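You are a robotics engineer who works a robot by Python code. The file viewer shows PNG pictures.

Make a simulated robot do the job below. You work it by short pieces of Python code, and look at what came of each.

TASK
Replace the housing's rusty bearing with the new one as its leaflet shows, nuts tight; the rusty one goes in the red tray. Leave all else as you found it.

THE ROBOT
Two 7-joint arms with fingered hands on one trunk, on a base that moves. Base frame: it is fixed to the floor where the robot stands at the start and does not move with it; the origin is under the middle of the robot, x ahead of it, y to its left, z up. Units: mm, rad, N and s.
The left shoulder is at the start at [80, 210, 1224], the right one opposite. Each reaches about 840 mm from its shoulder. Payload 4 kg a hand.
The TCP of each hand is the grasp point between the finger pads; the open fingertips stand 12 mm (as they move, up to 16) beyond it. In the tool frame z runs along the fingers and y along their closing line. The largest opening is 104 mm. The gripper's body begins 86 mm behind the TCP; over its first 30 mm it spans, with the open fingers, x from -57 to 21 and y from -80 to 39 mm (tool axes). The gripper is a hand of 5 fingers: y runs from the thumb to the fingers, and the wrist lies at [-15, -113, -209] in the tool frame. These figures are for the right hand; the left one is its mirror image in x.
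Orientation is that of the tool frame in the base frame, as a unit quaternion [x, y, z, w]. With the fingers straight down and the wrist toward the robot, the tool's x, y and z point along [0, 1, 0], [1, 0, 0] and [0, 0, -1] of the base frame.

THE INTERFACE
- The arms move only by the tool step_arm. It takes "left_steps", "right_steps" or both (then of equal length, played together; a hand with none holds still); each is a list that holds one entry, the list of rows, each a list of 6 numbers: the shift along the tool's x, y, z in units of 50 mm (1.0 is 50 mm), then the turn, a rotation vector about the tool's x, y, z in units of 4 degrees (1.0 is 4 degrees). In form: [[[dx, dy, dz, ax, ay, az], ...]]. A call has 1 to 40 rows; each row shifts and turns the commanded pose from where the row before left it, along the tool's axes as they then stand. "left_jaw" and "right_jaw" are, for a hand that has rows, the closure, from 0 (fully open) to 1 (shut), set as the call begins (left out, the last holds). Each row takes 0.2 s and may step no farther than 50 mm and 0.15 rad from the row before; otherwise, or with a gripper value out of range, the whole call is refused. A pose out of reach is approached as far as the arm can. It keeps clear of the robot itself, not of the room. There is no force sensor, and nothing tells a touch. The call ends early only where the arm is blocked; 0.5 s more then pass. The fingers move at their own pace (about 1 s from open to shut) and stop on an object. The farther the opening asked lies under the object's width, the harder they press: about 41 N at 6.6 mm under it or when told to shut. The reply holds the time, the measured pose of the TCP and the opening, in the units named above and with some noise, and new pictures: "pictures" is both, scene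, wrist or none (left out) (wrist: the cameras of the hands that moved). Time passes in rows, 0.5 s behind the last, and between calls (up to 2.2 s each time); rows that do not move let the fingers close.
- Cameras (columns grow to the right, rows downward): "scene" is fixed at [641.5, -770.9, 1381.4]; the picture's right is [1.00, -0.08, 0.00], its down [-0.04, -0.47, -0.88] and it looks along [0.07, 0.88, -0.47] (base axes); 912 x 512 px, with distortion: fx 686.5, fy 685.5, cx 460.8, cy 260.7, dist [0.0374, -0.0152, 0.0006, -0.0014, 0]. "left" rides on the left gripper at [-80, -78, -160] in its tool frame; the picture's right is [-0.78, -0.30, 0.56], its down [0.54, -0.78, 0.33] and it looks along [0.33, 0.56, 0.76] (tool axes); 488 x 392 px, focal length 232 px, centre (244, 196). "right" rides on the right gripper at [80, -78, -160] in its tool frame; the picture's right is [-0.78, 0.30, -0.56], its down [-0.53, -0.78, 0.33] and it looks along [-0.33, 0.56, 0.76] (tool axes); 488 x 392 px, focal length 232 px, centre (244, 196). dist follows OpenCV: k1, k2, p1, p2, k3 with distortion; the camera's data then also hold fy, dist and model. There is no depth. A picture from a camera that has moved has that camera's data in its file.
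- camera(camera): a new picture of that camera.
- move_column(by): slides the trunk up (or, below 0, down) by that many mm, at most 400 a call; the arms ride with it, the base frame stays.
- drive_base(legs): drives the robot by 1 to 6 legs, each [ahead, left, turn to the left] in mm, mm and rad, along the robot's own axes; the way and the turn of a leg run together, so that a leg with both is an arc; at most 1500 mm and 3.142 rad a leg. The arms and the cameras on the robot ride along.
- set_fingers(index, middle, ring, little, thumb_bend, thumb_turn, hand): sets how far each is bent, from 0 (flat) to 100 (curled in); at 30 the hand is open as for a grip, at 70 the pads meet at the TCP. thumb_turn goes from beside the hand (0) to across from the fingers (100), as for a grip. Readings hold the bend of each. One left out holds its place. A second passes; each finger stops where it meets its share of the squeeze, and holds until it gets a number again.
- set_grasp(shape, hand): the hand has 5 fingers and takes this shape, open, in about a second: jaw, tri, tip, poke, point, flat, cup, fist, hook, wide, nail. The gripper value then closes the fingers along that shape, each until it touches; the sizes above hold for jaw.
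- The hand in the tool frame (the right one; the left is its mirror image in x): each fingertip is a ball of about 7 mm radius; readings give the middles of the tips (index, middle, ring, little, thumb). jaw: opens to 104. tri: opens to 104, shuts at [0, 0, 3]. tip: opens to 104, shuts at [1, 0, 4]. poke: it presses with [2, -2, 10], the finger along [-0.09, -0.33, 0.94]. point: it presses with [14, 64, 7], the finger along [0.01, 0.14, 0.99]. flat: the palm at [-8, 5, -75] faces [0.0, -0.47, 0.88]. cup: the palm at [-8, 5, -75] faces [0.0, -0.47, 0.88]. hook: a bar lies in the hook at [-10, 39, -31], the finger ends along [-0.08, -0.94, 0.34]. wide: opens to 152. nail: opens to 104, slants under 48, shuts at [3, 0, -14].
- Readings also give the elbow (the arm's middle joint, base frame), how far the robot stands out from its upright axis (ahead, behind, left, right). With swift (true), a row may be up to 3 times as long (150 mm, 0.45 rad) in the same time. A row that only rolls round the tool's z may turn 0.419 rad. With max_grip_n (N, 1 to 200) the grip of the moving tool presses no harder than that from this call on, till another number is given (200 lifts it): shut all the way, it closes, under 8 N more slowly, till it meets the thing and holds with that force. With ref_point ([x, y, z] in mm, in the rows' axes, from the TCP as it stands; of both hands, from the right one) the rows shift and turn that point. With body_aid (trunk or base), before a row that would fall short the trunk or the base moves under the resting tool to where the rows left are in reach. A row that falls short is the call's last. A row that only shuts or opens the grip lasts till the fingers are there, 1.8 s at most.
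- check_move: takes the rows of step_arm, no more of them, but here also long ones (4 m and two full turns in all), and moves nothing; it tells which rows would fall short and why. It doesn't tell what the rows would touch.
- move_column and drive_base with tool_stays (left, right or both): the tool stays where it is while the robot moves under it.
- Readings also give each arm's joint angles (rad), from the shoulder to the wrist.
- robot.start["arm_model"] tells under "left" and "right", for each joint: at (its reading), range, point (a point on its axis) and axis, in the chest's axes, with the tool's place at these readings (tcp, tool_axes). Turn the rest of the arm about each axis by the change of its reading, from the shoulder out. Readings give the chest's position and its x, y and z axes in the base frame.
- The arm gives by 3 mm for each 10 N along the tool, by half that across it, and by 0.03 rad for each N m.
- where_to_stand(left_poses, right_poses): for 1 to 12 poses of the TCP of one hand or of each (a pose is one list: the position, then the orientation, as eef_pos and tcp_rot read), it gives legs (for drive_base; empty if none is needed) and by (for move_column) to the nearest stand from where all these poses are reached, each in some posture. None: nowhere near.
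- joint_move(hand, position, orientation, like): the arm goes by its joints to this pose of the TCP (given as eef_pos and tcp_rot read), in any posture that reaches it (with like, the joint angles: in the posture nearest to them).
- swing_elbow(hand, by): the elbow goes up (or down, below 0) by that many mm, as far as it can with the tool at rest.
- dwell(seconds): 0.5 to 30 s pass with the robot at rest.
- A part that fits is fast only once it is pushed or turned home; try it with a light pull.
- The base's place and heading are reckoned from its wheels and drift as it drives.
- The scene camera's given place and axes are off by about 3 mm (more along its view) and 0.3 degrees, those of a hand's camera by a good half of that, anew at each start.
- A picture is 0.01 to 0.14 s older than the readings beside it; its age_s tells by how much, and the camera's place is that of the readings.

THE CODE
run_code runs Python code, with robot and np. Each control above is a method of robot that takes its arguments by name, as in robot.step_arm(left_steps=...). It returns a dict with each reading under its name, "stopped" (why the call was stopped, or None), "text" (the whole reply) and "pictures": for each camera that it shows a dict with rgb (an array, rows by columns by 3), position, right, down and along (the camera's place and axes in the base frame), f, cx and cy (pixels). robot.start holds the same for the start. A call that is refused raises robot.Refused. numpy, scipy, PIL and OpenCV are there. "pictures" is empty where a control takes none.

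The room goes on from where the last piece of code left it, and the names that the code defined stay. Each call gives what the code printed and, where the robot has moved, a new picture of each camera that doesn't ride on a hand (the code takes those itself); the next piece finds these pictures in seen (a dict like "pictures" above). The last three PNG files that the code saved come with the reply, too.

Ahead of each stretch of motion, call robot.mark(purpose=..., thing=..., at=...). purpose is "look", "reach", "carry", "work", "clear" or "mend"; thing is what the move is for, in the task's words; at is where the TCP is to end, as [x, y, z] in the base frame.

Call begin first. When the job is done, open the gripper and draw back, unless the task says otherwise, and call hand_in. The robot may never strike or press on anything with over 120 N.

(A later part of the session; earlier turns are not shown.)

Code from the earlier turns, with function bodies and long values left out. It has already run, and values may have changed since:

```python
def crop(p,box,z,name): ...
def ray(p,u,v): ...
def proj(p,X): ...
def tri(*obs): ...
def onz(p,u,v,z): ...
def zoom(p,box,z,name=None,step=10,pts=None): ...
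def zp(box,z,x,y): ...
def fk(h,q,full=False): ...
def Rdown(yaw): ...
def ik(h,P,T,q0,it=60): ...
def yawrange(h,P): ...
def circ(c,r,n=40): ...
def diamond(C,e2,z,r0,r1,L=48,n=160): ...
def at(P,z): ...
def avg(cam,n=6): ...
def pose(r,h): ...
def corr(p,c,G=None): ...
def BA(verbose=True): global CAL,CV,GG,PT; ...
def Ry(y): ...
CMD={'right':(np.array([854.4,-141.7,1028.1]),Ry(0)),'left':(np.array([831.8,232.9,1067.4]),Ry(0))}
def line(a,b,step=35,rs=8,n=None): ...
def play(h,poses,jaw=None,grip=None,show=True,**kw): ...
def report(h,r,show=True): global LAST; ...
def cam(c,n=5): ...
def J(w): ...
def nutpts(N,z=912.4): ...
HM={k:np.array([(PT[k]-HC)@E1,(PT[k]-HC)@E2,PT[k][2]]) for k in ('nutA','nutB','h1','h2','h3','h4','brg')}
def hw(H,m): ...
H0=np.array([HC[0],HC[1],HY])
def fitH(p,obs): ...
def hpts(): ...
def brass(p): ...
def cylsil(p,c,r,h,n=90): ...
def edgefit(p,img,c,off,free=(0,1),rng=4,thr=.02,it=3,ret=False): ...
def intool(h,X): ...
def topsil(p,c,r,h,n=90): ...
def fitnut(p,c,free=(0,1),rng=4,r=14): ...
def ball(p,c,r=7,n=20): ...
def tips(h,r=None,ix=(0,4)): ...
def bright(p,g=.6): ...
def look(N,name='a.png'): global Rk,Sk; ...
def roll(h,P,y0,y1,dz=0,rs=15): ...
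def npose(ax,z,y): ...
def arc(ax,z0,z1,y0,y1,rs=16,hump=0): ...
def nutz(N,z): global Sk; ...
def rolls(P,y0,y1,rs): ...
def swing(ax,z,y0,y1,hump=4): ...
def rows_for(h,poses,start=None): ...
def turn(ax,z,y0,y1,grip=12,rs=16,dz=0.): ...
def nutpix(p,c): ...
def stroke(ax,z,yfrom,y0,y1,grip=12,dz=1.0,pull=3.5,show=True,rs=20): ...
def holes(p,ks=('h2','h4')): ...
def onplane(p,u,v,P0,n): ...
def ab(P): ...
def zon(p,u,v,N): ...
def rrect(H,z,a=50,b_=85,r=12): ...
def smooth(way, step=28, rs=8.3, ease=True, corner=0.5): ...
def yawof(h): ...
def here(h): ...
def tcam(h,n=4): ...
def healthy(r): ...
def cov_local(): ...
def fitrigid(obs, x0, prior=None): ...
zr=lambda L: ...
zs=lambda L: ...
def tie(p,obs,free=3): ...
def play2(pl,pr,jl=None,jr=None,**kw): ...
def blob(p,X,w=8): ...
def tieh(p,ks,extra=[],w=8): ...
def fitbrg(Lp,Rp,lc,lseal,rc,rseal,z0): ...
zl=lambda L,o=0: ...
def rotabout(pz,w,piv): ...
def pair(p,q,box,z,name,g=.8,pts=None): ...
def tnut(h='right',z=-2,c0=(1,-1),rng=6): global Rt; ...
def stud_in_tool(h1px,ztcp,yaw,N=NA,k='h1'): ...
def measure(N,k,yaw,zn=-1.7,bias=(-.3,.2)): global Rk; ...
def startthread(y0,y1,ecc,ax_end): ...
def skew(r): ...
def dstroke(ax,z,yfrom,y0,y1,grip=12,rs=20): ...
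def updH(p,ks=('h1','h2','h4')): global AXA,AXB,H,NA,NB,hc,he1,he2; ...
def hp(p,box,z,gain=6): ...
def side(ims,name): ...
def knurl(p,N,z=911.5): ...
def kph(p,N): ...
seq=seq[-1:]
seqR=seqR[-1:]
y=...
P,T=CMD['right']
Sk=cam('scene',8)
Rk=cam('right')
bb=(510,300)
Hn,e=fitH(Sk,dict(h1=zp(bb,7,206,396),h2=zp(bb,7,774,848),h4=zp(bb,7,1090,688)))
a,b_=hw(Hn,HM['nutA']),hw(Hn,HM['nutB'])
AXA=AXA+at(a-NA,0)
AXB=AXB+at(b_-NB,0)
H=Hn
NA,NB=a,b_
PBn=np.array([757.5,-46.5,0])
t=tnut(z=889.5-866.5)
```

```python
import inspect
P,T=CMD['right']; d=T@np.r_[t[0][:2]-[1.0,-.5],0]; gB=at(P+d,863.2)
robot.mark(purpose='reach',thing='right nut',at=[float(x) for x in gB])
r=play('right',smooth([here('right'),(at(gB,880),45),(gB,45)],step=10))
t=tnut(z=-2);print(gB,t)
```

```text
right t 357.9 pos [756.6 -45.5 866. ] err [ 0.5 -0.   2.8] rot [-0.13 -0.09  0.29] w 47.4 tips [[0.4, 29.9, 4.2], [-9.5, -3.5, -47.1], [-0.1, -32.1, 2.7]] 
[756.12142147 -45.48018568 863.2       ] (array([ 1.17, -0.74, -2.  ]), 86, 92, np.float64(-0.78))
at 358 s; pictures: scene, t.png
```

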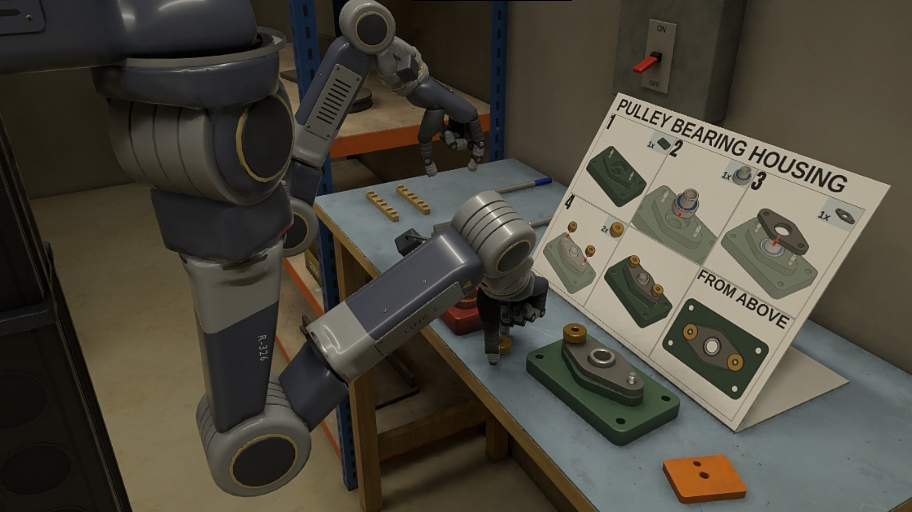

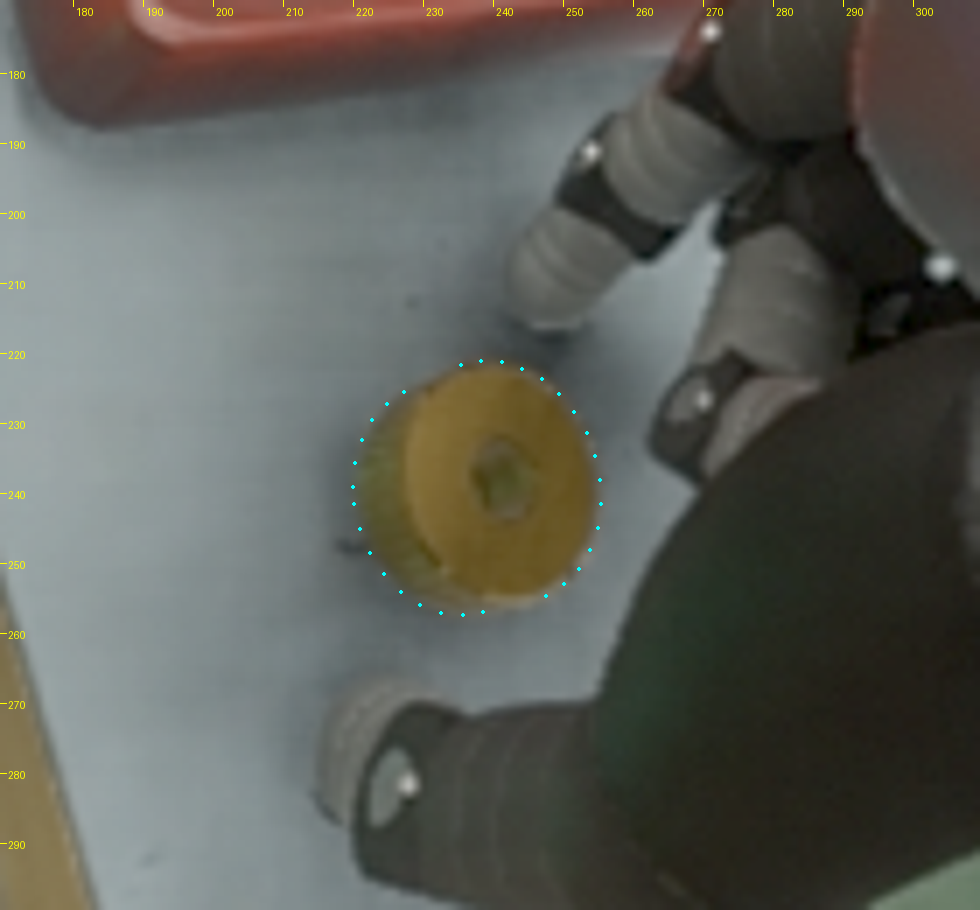

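```python
robot.mark(purpose='carry',thing='right nut',at=[float(AXB[0]),float(AXB[1]),922.5])
T=Ry(45)
r=play('right',[(gB,T),(gB+[0,0,5],T),(gB+[0,0,14],T)],jaw=1,grip=12)
t=tnut(z=-2);print(t,skew(r))
```

```text
right t 360.2 pos [757.4 -46.4 880.3] err [ 1.3 -0.9  3.1] rot [-0.13 -0.09  0.29] w 22.9 tips [[-0.3, 17.0, 4.1], [-8.0, -3.1, -57.0], [0.1, -20.8, 2.7]] 
(array([ 0.98, -2.3 , -2.  ]), 64, 92, np.float64(-1.07)) -0.6
at 360 s; pictures: scene, t.png
```

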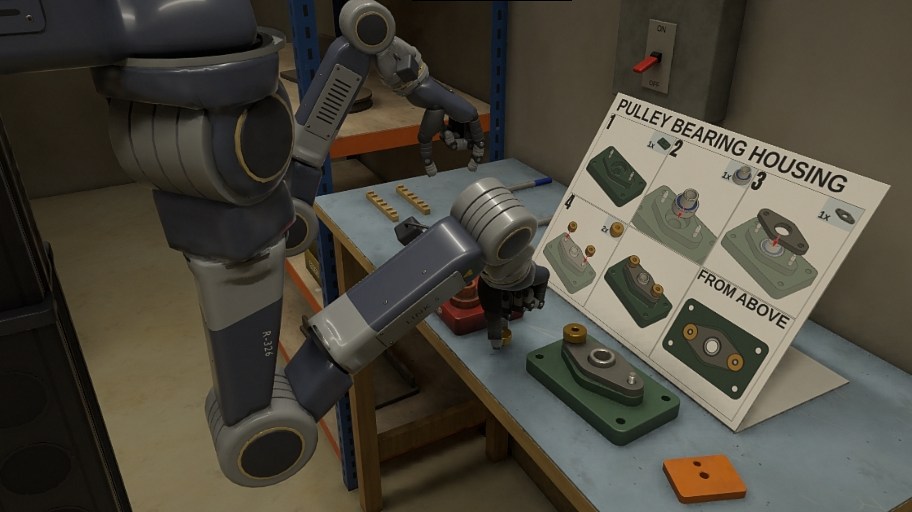

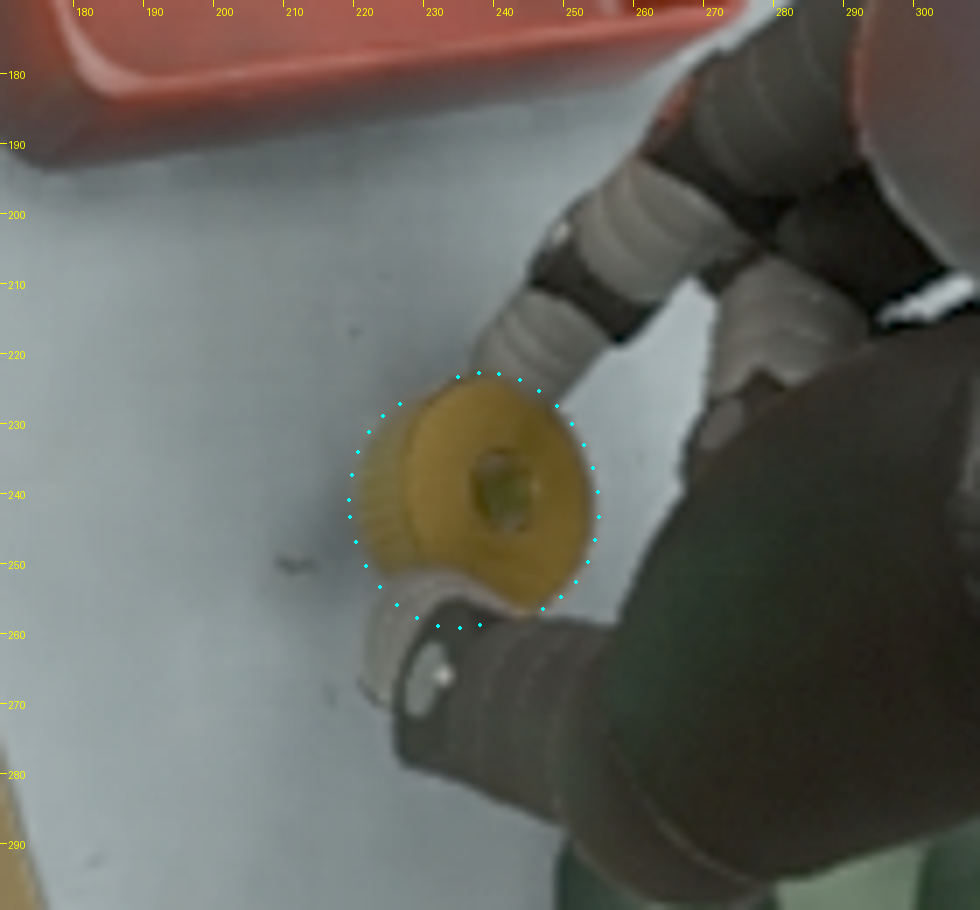

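```python
ecc=np.array([t[0][0],t[0][1]])
end=at(AXB,922.5)-Ry(100)@np.r_[ecc,0]
P=CMD['right'][0]
way=[here('right'),(at(P+[8,-16,0],945),55),(at(end,948),100),(end,100)]
ps=smooth(way,step=24)
print([ (p.round(0).tolist()) for p,_ in ps])
r=play('right',ps)
Rk=cam('right')
for k in ['h1','h2','h3','h4']:
    print(k,proj(Rk,hw(H,HM[k])))
from PIL import Image
Image.fromarray(bright(Rk)['rgb'] if isinstance(bright(Rk),dict) else bright(Rk)).resize((976,784)).save('w.png')
```

```text
[[759.0, -51.0, 899.0], [764.0, -58.0, 919.0], [774.0, -70.0, 935.0], [788.0, -85.0, 944.0], [804.0, -100.0, 946.0], [819.0, -116.0, 946.0], [835.0, -132.0, 947.0], [851.0, -147.0, 947.0], [867.0, -163.0, 948.0], [882.0, -177.0, 943.0], [885.0, -181.0, 930.0], [885.0, -181.0, 922.0]]
right t 363.6 pos [ 888.1 -181.1  922.6] err [ 2.9 -0.6  0.1] rot [ 0.03 -0.11  0.1 ] w 22.8 tips [[-0.3, 17.0, 4.1], [-8.3, -1.8, -59.4], [0.3, -19.2, 2.6]] 
h1 [[232.62928476 149.31681036]]
h2 [[169.42164778 243.93977448]]
h3 [[272.47550101 184.69220407]]
h4 [[229.13863581 284.06923562]]
at 364 s; pictures: scene, w.png
```

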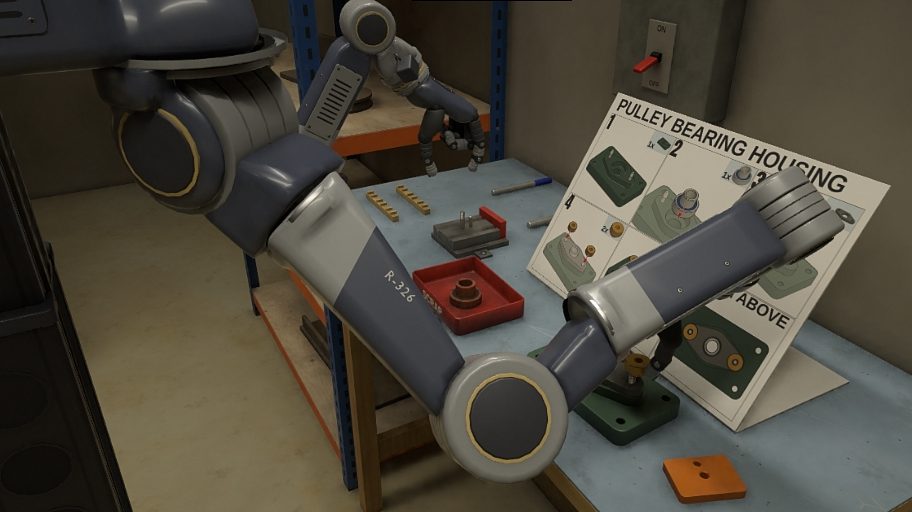

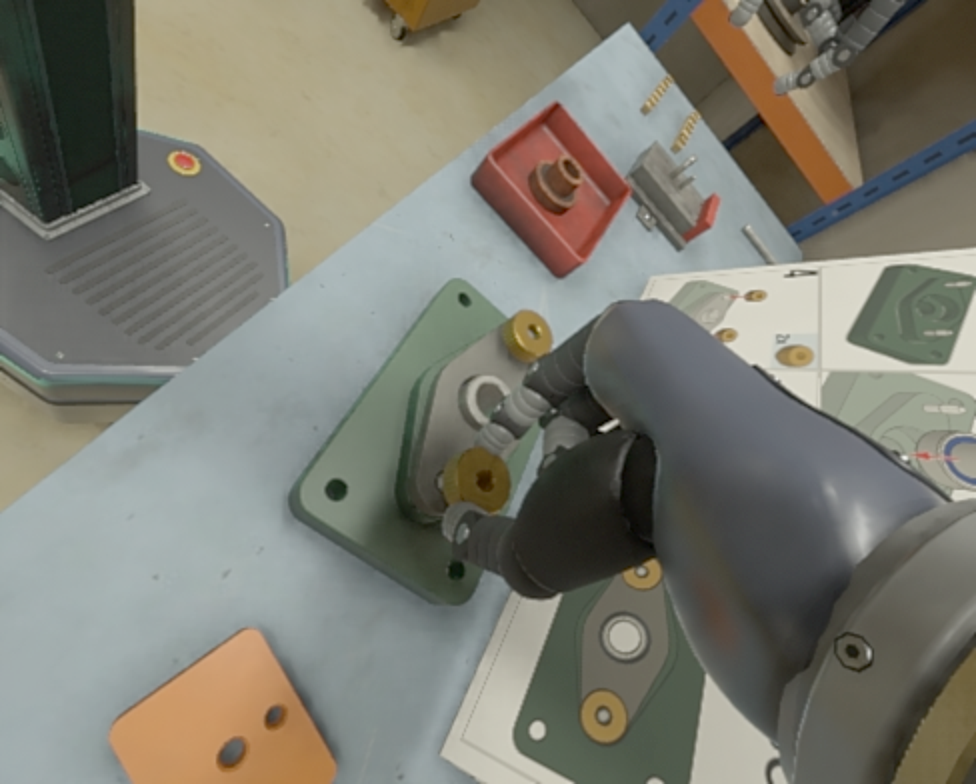

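```python
for k in ['h2','h2','h1','h4']:
    st,n=measure(NB,k,100)
Sk=cam('scene',4)
print(holes(Sk,('h2','h4')))
print(fitnut(Sk,at(NB,924),(0,2)), NB)
zoom(Sk,(595,335,695,415),9,'s.png',pts=np.array([at(NB,907),at(NB,896),at(NB,924)]))
```

```text
hole px [167.8 244.4] ztcp 922.5 nut [ 0.66 -1.87 -1.7 ] stud [4.3 1. ] nut-stud [-3.7 -2.9]
hole px [167.8 244.4] ztcp 922.5 nut [ 0.72 -1.99 -1.7 ] stud [4.3 1. ] nut-stud [-3.6 -3. ]
hole px [231.6 149.4] ztcp 922.5 nut [ 0.64 -1.84 -1.7 ] stud [ 4.4 -0.2] nut-stud [-3.8 -1.6]
hole px [228.2 283.5] ztcp 922.5 nut [ 0.76 -1.96 -1.7 ] stud [4.8 2.1] nut-stud [-4. -4.]
{'h2': array([0.1, 0.1]), 'h4': array([ 0.1, -0.1])}
(array([ 889.77, -182.11,  923.89]), 61, 92, np.float64(-0.1)) [ 884.89240917 -182.11468268  911.95583626]
at 364 s; pictures: t.png, b.png, s.png
```

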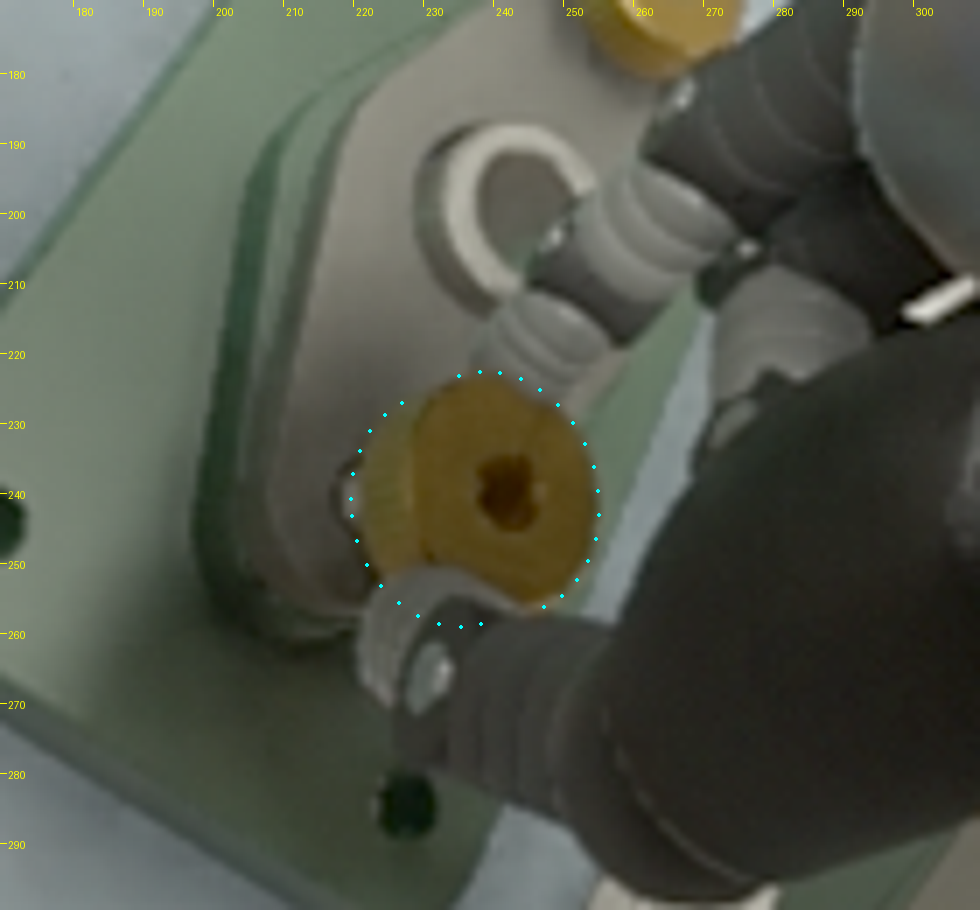

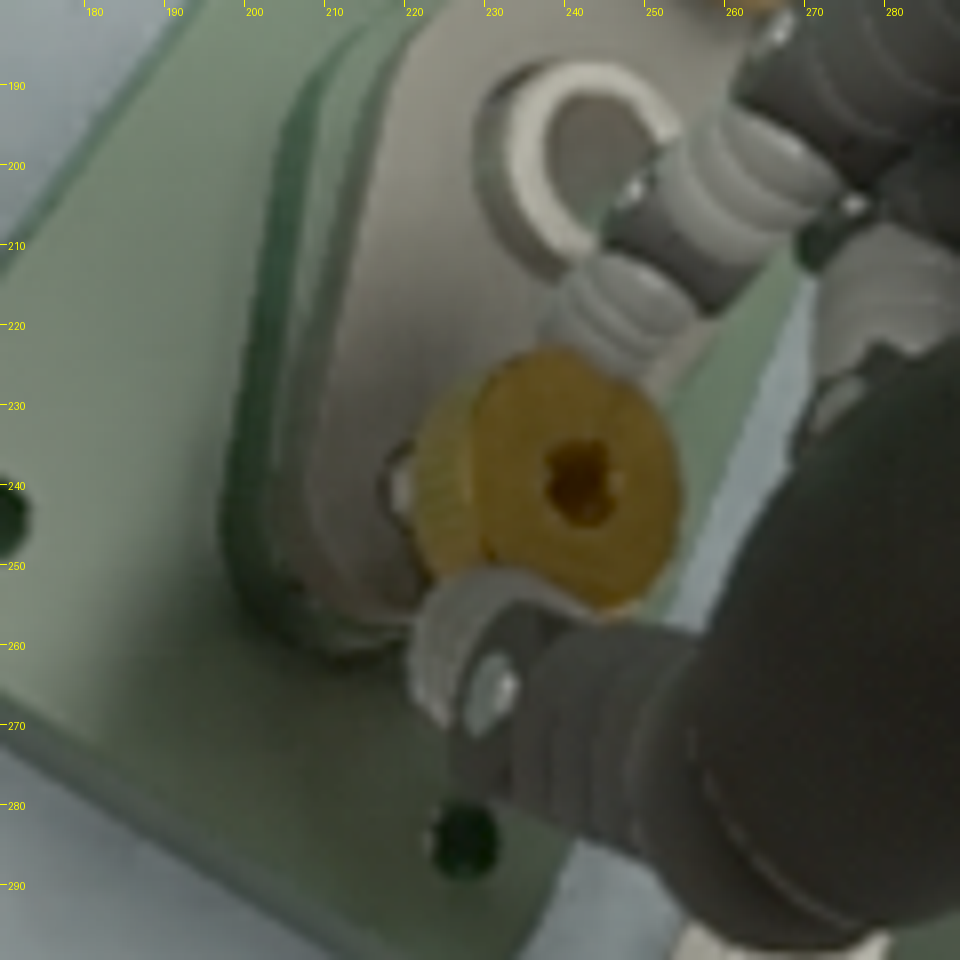

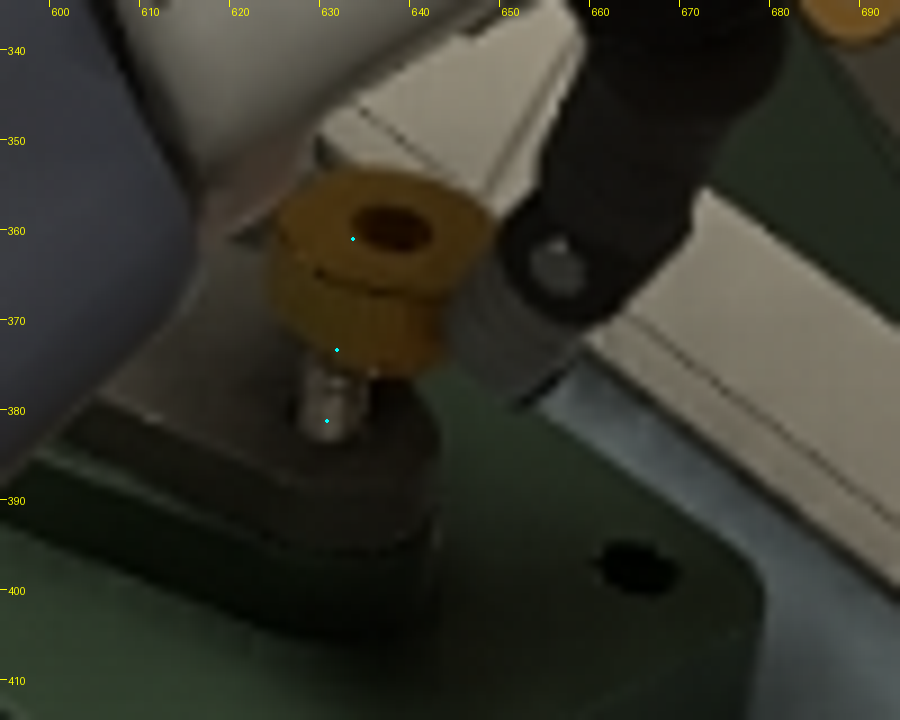

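```python
P,T=CMD['right'];Pn=at(P+T@np.array([3.7,2.8,0]),920.5)
r=play('right',[(at((P+Pn)/2,922),T),(Pn,T)])
for k in ['h2','h1']:
    st,n=measure(NB,k,100)
Sk=cam('scene',4)
print(fitnut(Sk,at(NB,922),(0,2)), NB)
zoom(Sk,(595,335,695,415),9,'s.png',pts=np.array([at(NB,907),at(NB,896),at(NB,922)]))
```

```text
right t 364.3 pos [ 881.6 -181.   922.3] err [ 1.  -0.8  1.8] rot [ 0.03 -0.11  0.1 ] w 22.8 tips [[-0.3, 17.0, 4.1], [-8.3, -1.8, -59.4], [0.3, -19.2, 2.6]] 
hole px [170.9 249.9] ztcp 921.8 nut [ 0.73 -1.92 -1.7 ] stud [-0.4 -2.1] nut-stud [1.1 0.2]
hole px [234.2 153. ] ztcp 921.8 nut [ 0.64 -1.89 -1.7 ] stud [-0.5 -2.9] nut-stud [1.1 1. ]
(array([ 884.33, -182.11,  922.84]), 55, 92, np.float64(-0.09)) [ 884.89240917 -182.11468268  911.95583626]
at 364 s; pictures: scene, t.png, b.png, s.png
```

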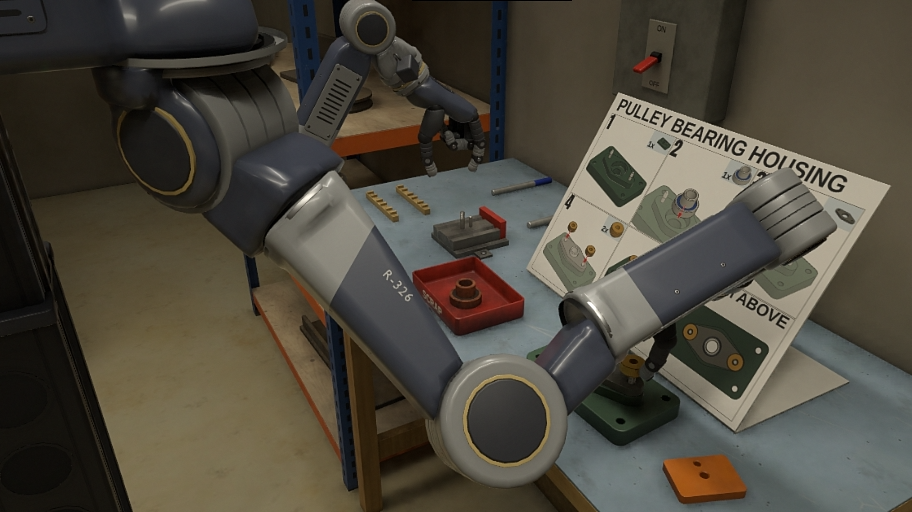

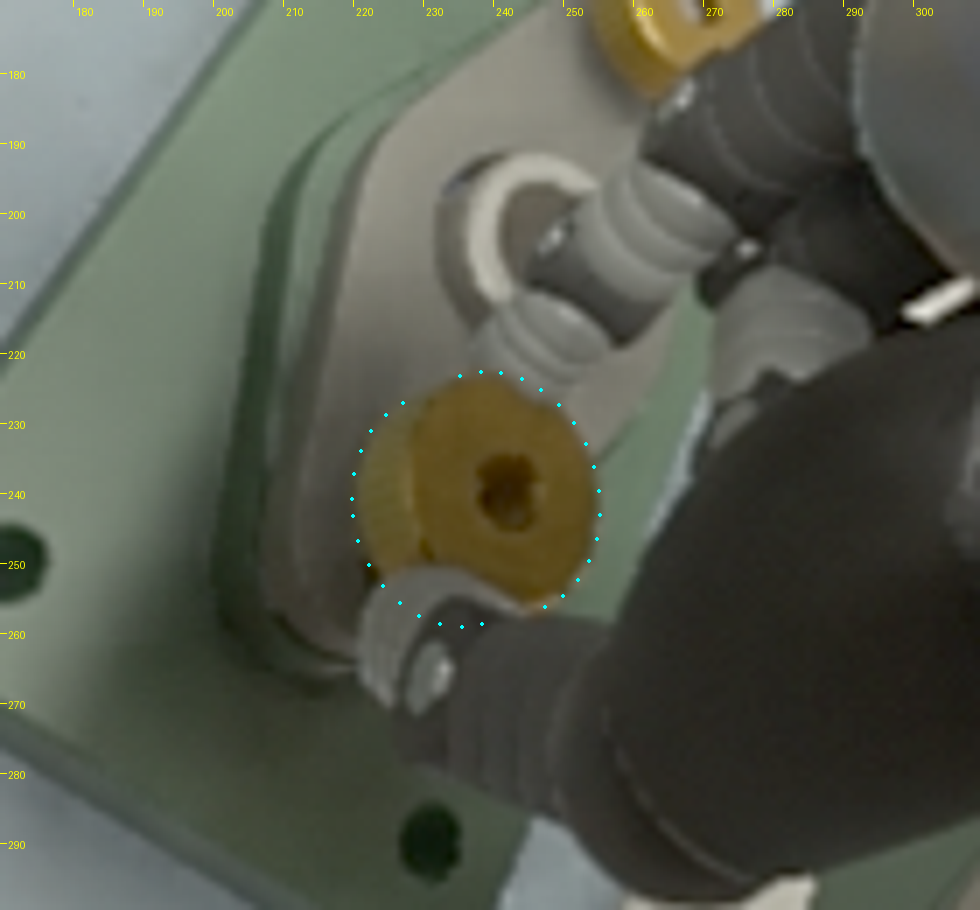

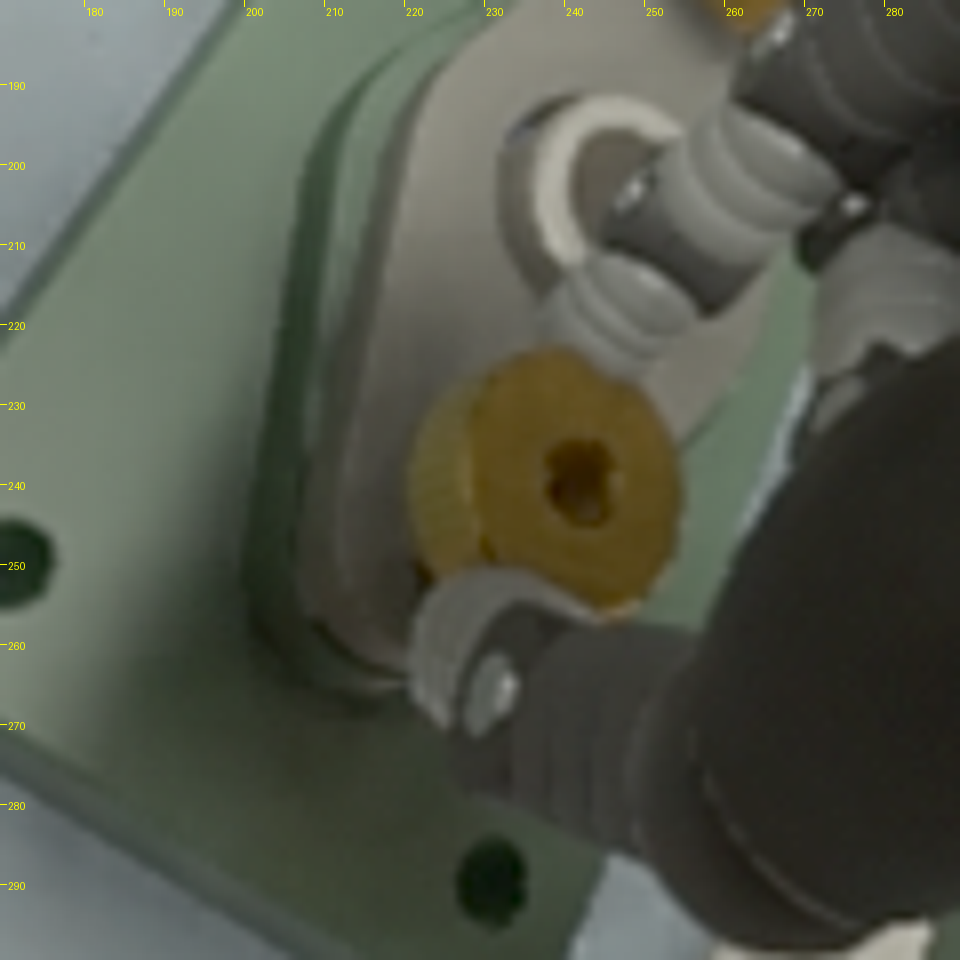

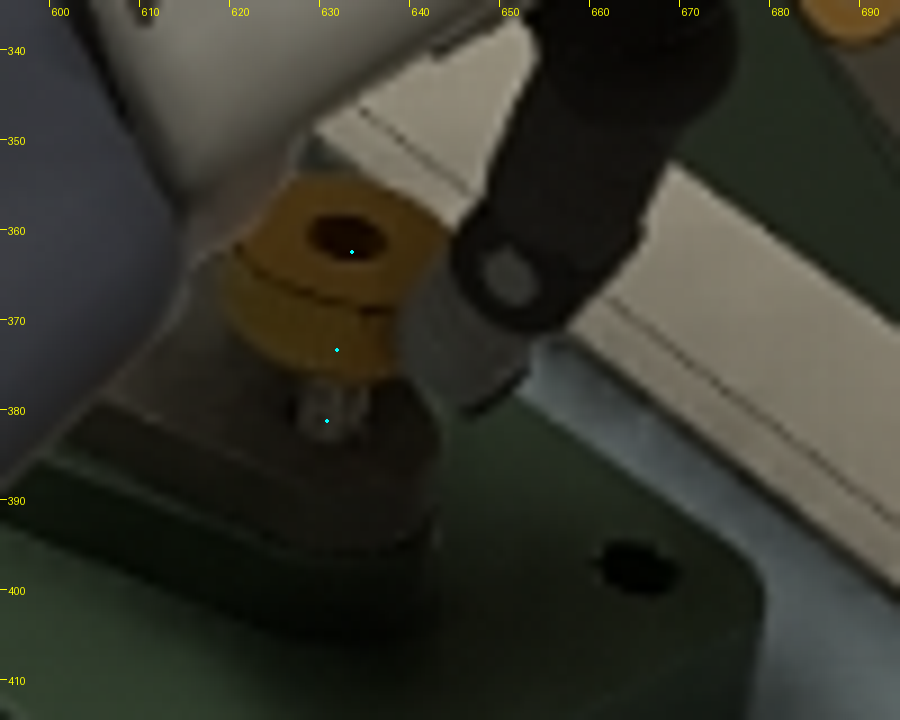

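```python
P,T=CMD['right'];Pn=P+T@np.array([-.7,-.2,0])
r=play('right',[(at(Pn,z),T) for z in (918.8,917,915.3,913.8)])
for k in ['h2']:
    st,n=measure(NB,k,100)
Sk=cam('scene',4)
print(fitnut(Sk,at(NB,918),(0,2)), NB, holes(Sk))
zoom(Sk,(595,335,695,415),9,'s.png',pts=np.array([at(NB,907),at(NB,896),at(NB,918)]))
```

```text
right t 365.2 pos [ 884.1 -181.   918.2] err [ 2.8 -1.   4.4] rot [ 0.03 -0.11  0.1 ] w 22.2 tips [[-0.3, 17.0, 4.1], [-8.3, -1.8, -59.4], [1.3, -18.8, 2.8]] 
hole px [172.4 247.7] ztcp 916.6 nut [ 0.75 -2.03 -1.7 ] stud [ 0.5 -1.3] nut-stud [ 0.2 -0.7]
(array([ 885.4 , -182.11,  917.26]), 40, 92, np.float64(0.04)) [ 884.89240917 -182.11468268  911.95583626] {'h2': array([0.1, 0.1]), 'h4': array([ 0.1, -0.3])}
at 365 s; pictures: scene, t.png, b.png, s.png
```

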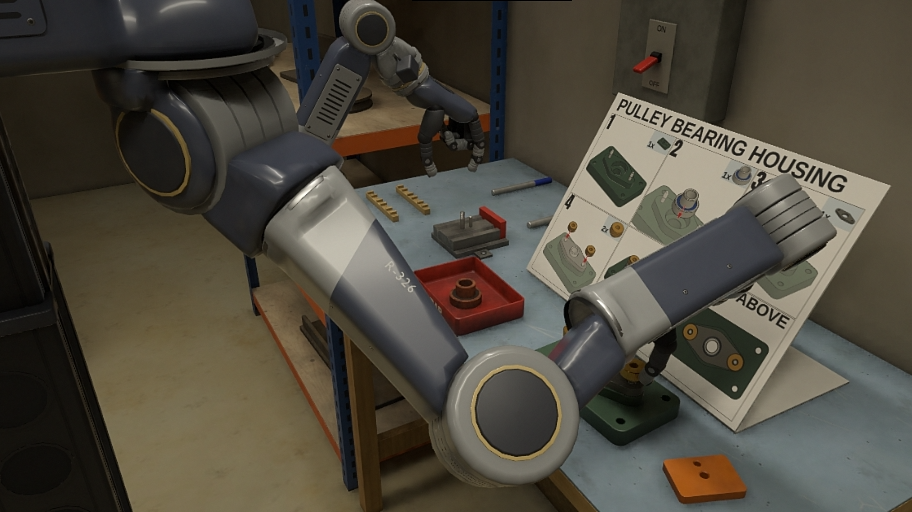

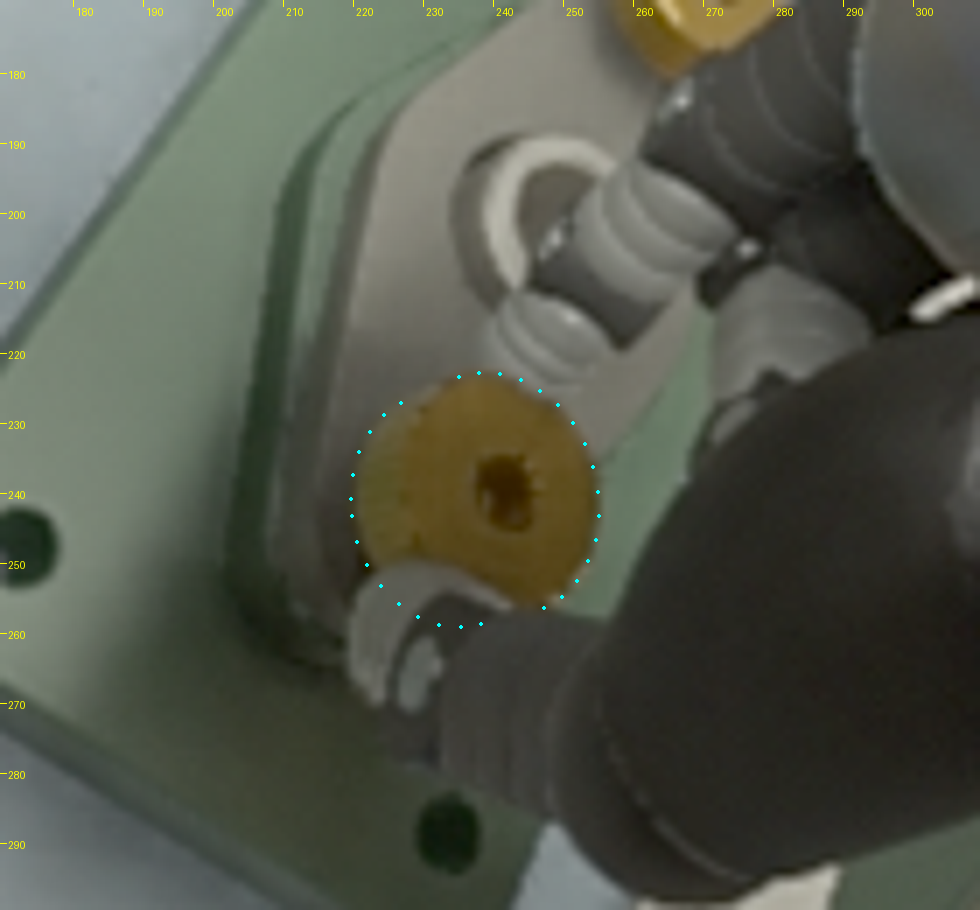

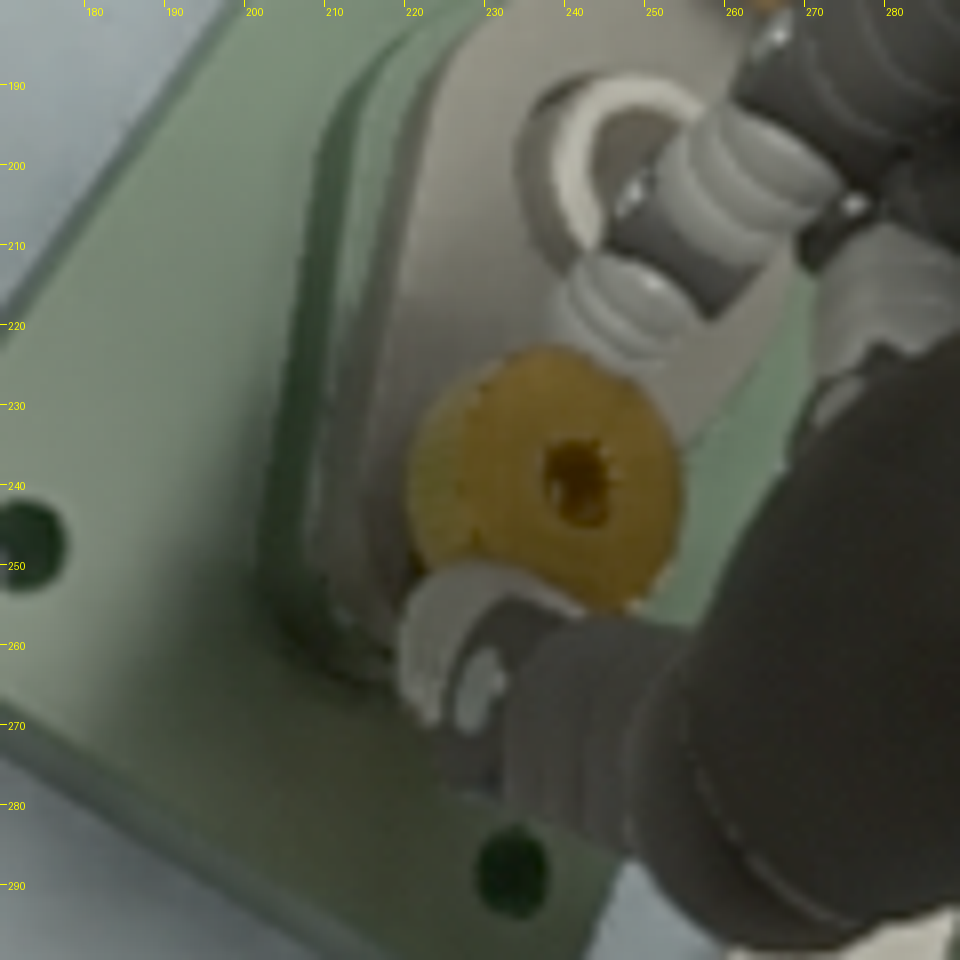

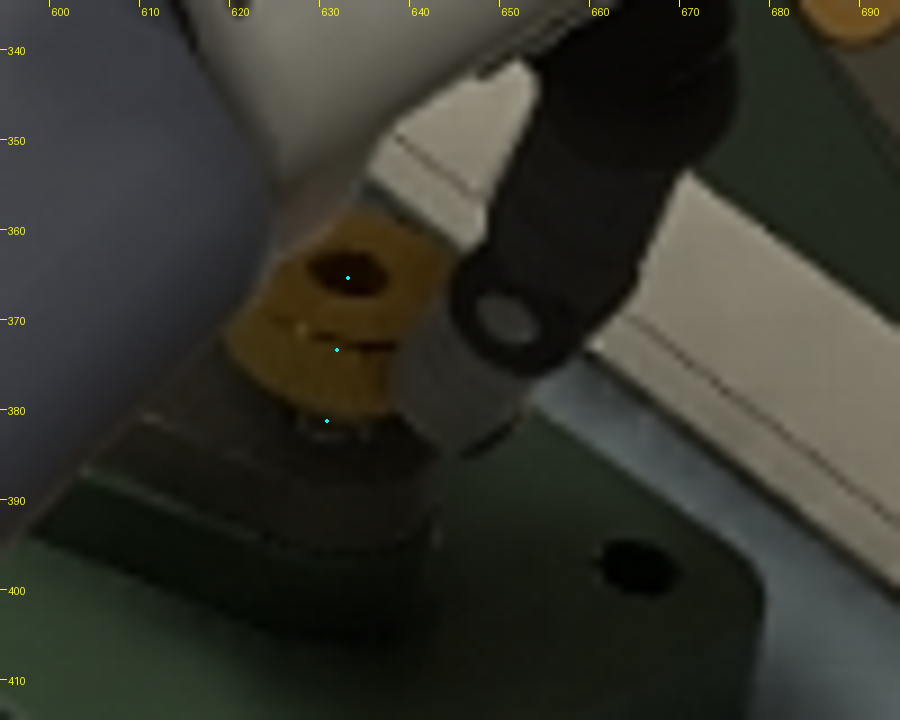

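```python
robot.mark(purpose='work',thing='right nut',at=[float(AXB[0]),float(AXB[1]),913.0])
ecc=np.array([.75,-2.0])
r=play('right',startthread(100,-115,ecc,AXB));print(skew(r),tnut(z=-2))
Sk=cam('scene',4);print(holes(Sk),fitnut(Sk,at(NB,917.5),(2,),rng=3))
zoom(Sk,(595,335,695,415),9,'s.png',pts=np.array([at(NB,907),at(NB,896),at(NB,918)]))
```

```text
right t 371.1 pos [ 885.1 -184.5  916. ] err [0.3 0.4 3. ] rot [-0.23  0.    0.59] w 22.1 tips [[1.0, 14.6, 3.1], [-8.3, -1.8, -59.4], [-0.8, -20.8, 2.9]] 
2.9 (array([ 1.5 , -4.37, -2.  ]), 65, 92, np.float64(-0.39))
{'h2': array([0.1, 0.1]), 'h4': array([ 0. , -0.1])} (array([ 884.89, -182.11,  916.66]), 35, 92, np.float64(-0.23))
at 371 s; pictures: scene, t.png, s.png
```

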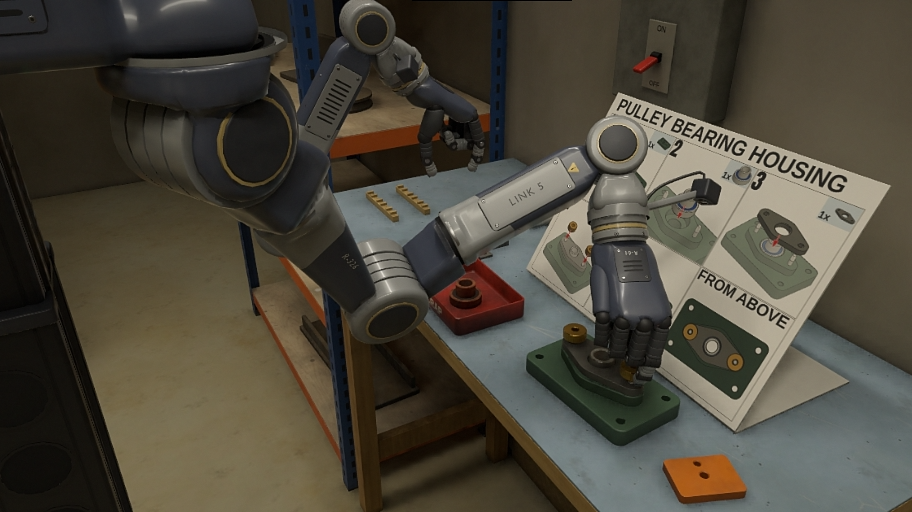

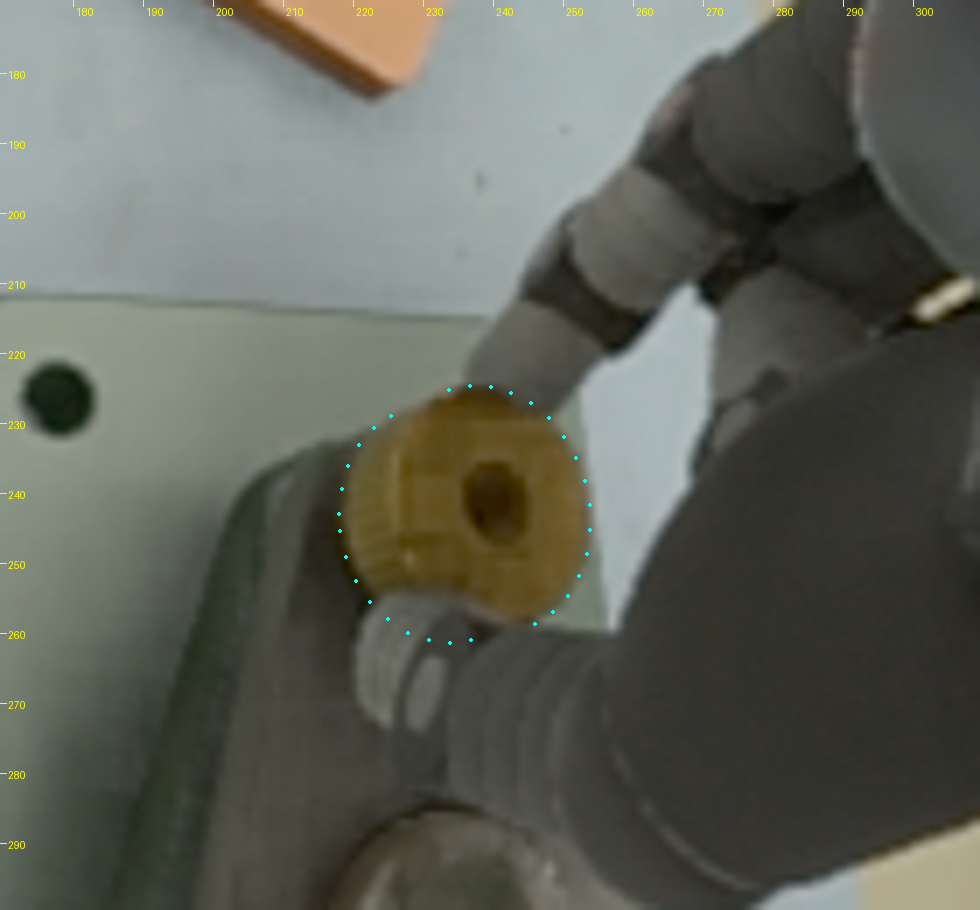

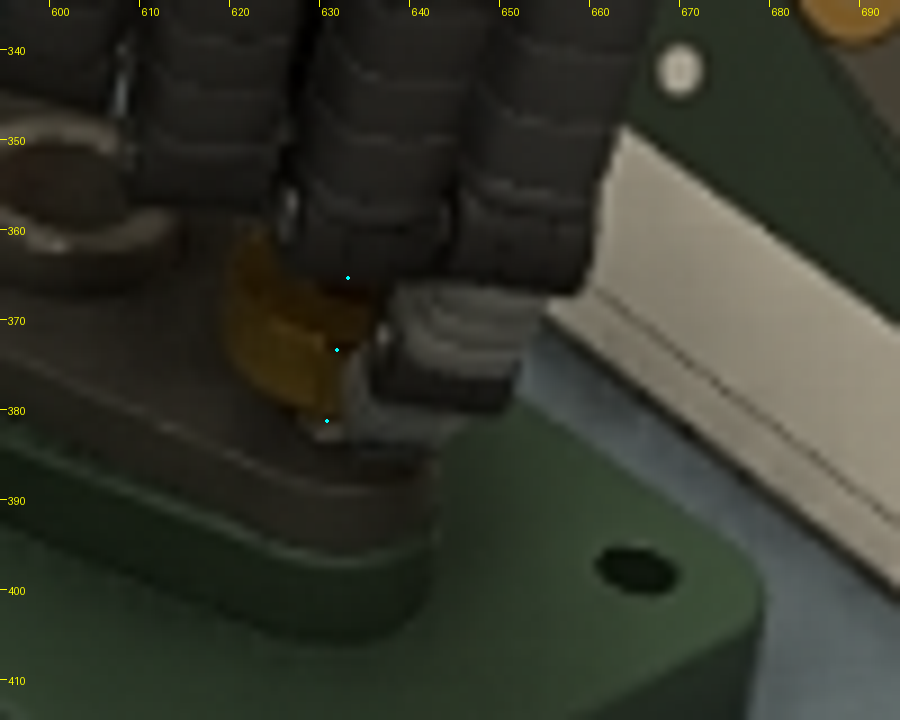

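```python
P,T=CMD['right']
r=play('right',[(P+[0,0,3],T),(P+[0,0,6],T)]);print(skew(r),tnut(z=-2))
Sk=cam('scene',4);print(holes(Sk),fitnut(Sk,at(NB,917.5),(2,),rng=3))
zoom(Sk,(595,335,695,415),9,'s.png',pts=np.array([at(NB,907),at(NB,896),at(NB,918)]))
```

```text
right t 371.8 pos [ 885.2 -184.4  918.4] err [ 0.4  0.5 -0.6] rot [0.12 0.34 0.48] w 20.5 tips [[-0.3, 15.1, 3.4], [-8.3, -1.8, -59.4], [0.1, -21.4, 3.2]] 
-0.6 (array([ 2.28, -4.82, -2.  ]), 56, 92, np.float64(-0.56))
{'h2': array([0.1, 0.1]), 'h4': array([ 0. , -0.1])} (array([ 884.89, -182.11,  916.34]), 29, 92, np.float64(-0.41))
at 372 s; pictures: scene, t.png, s.png
```

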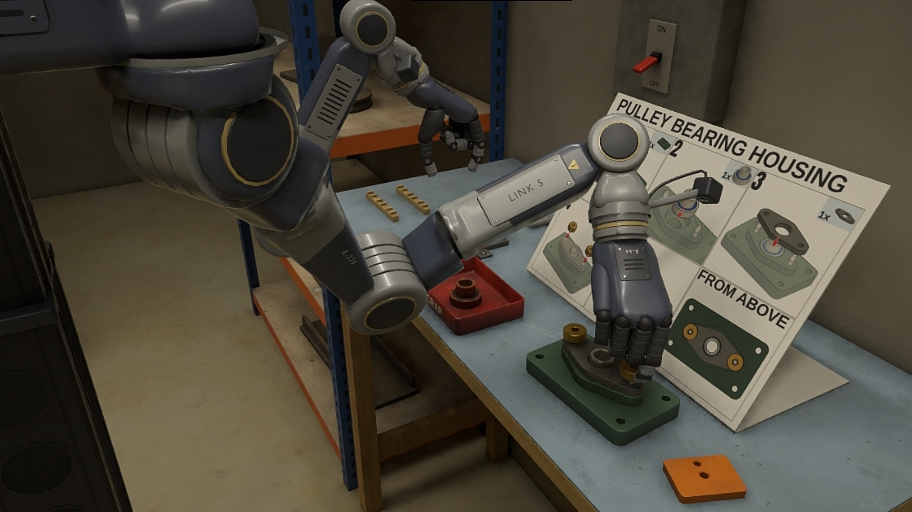

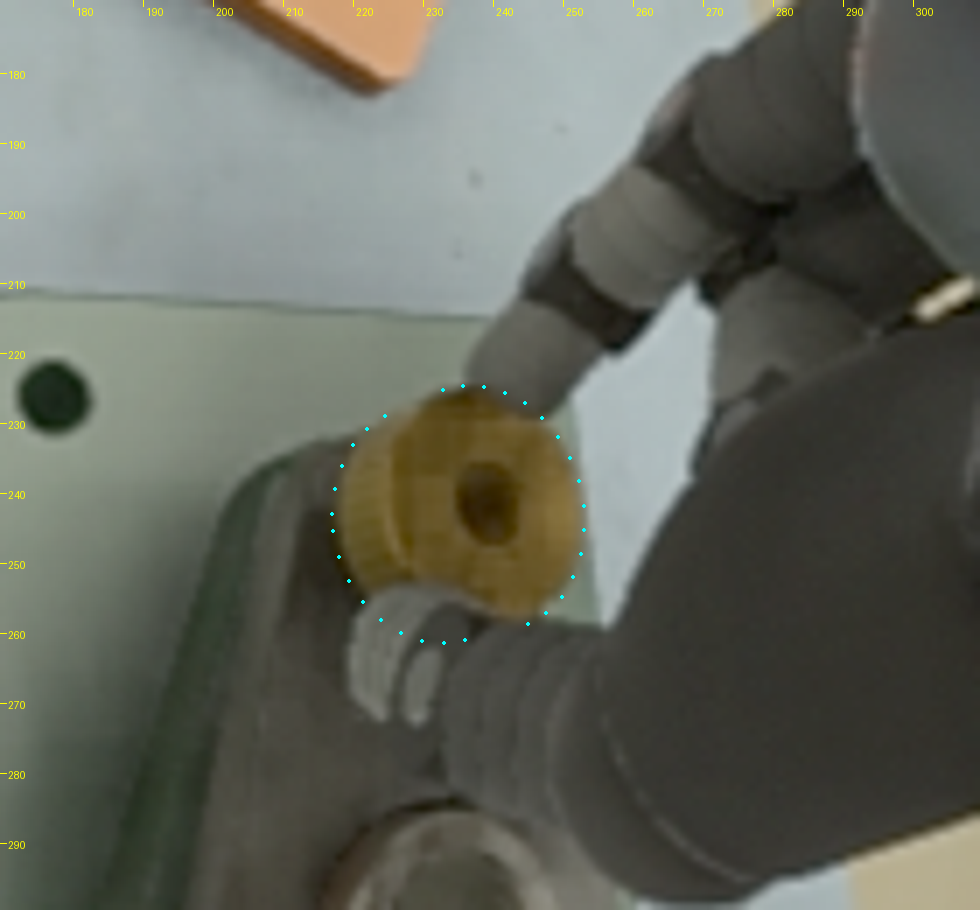

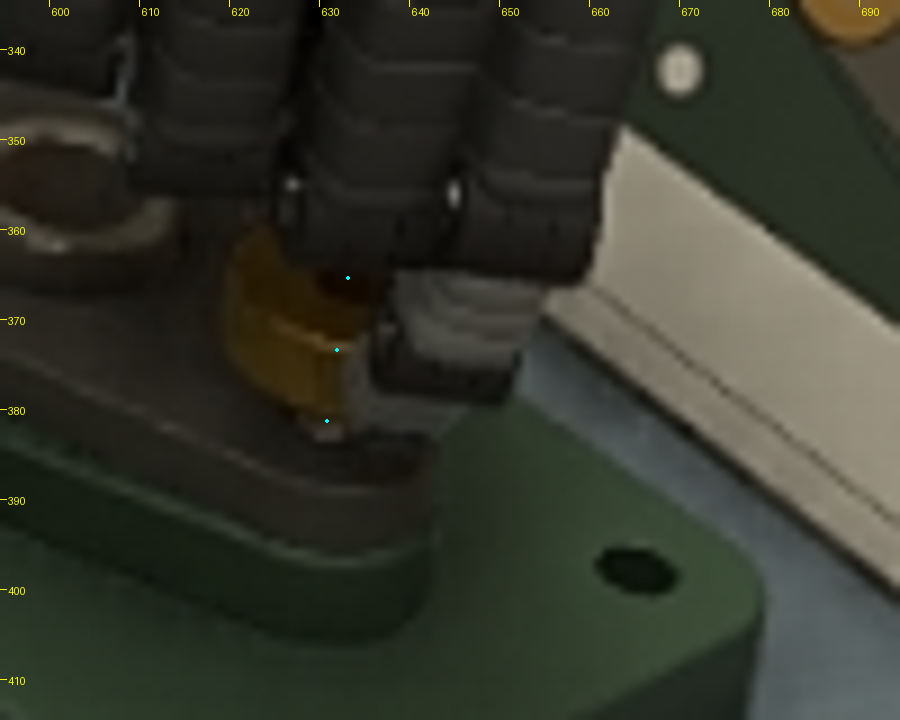

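```python
robot.mark(purpose='work',thing='right nut',at=[float(AXB[0]),float(AXB[1]),911.5])
degB=215
for i in range(2):
    z=917.6-degB/360*1.28
    r=dstroke(AXB,z-3.4,-115,105,-115);degB+=220
    Sk=cam('scene',4);print(degB,'skew',skew(r),tnut(z=-2)[0],holes(Sk),fitnut(Sk,at(NB,916),(2,),rng=3)[0])
    if r['stopped'] or abs(skew(r))>5: break
zoom(Sk,(595,335,695,415),9,'s.png',pts=np.array([at(NB,907),at(NB,896),at(NB,918)]))
```

```text
right t 382.3 pos [ 885.9 -180.6  916.1] err [0.3 2.4 3.1] rot [-0.23  0.    0.37] w 23.9 tips [[0.0, 18.5, 3.0], [-7.7, -2.3, -59.1], [0.6, -18.3, 2.9]] 
435 skew -0.9 [ 2.28 -1.81 -2.  ] {'h2': array([0.1, 0.2]), 'h4': array([ 0. , -0.1])} [ 884.89 -182.11  916.11]
right t 392.0 pos [ 887.  -181.1  915. ] err [1.4 1.9 2.7] rot [-0.12 -0.11  0.02] w 23.6 tips [[0.1, 17.6, 3.2], [-9.1, -2.5, -59.1], [0.1, -19.1, 2.5]] 
655 skew 0.0 [ 1.92 -0.96 -2.  ] {'h2': array([1.1, 0.4]), 'h4': array([ 0.9, -0.1])} [ 884.89 -182.11  913.95]
at 392 s; pictures: scene, t.png, s.png
```

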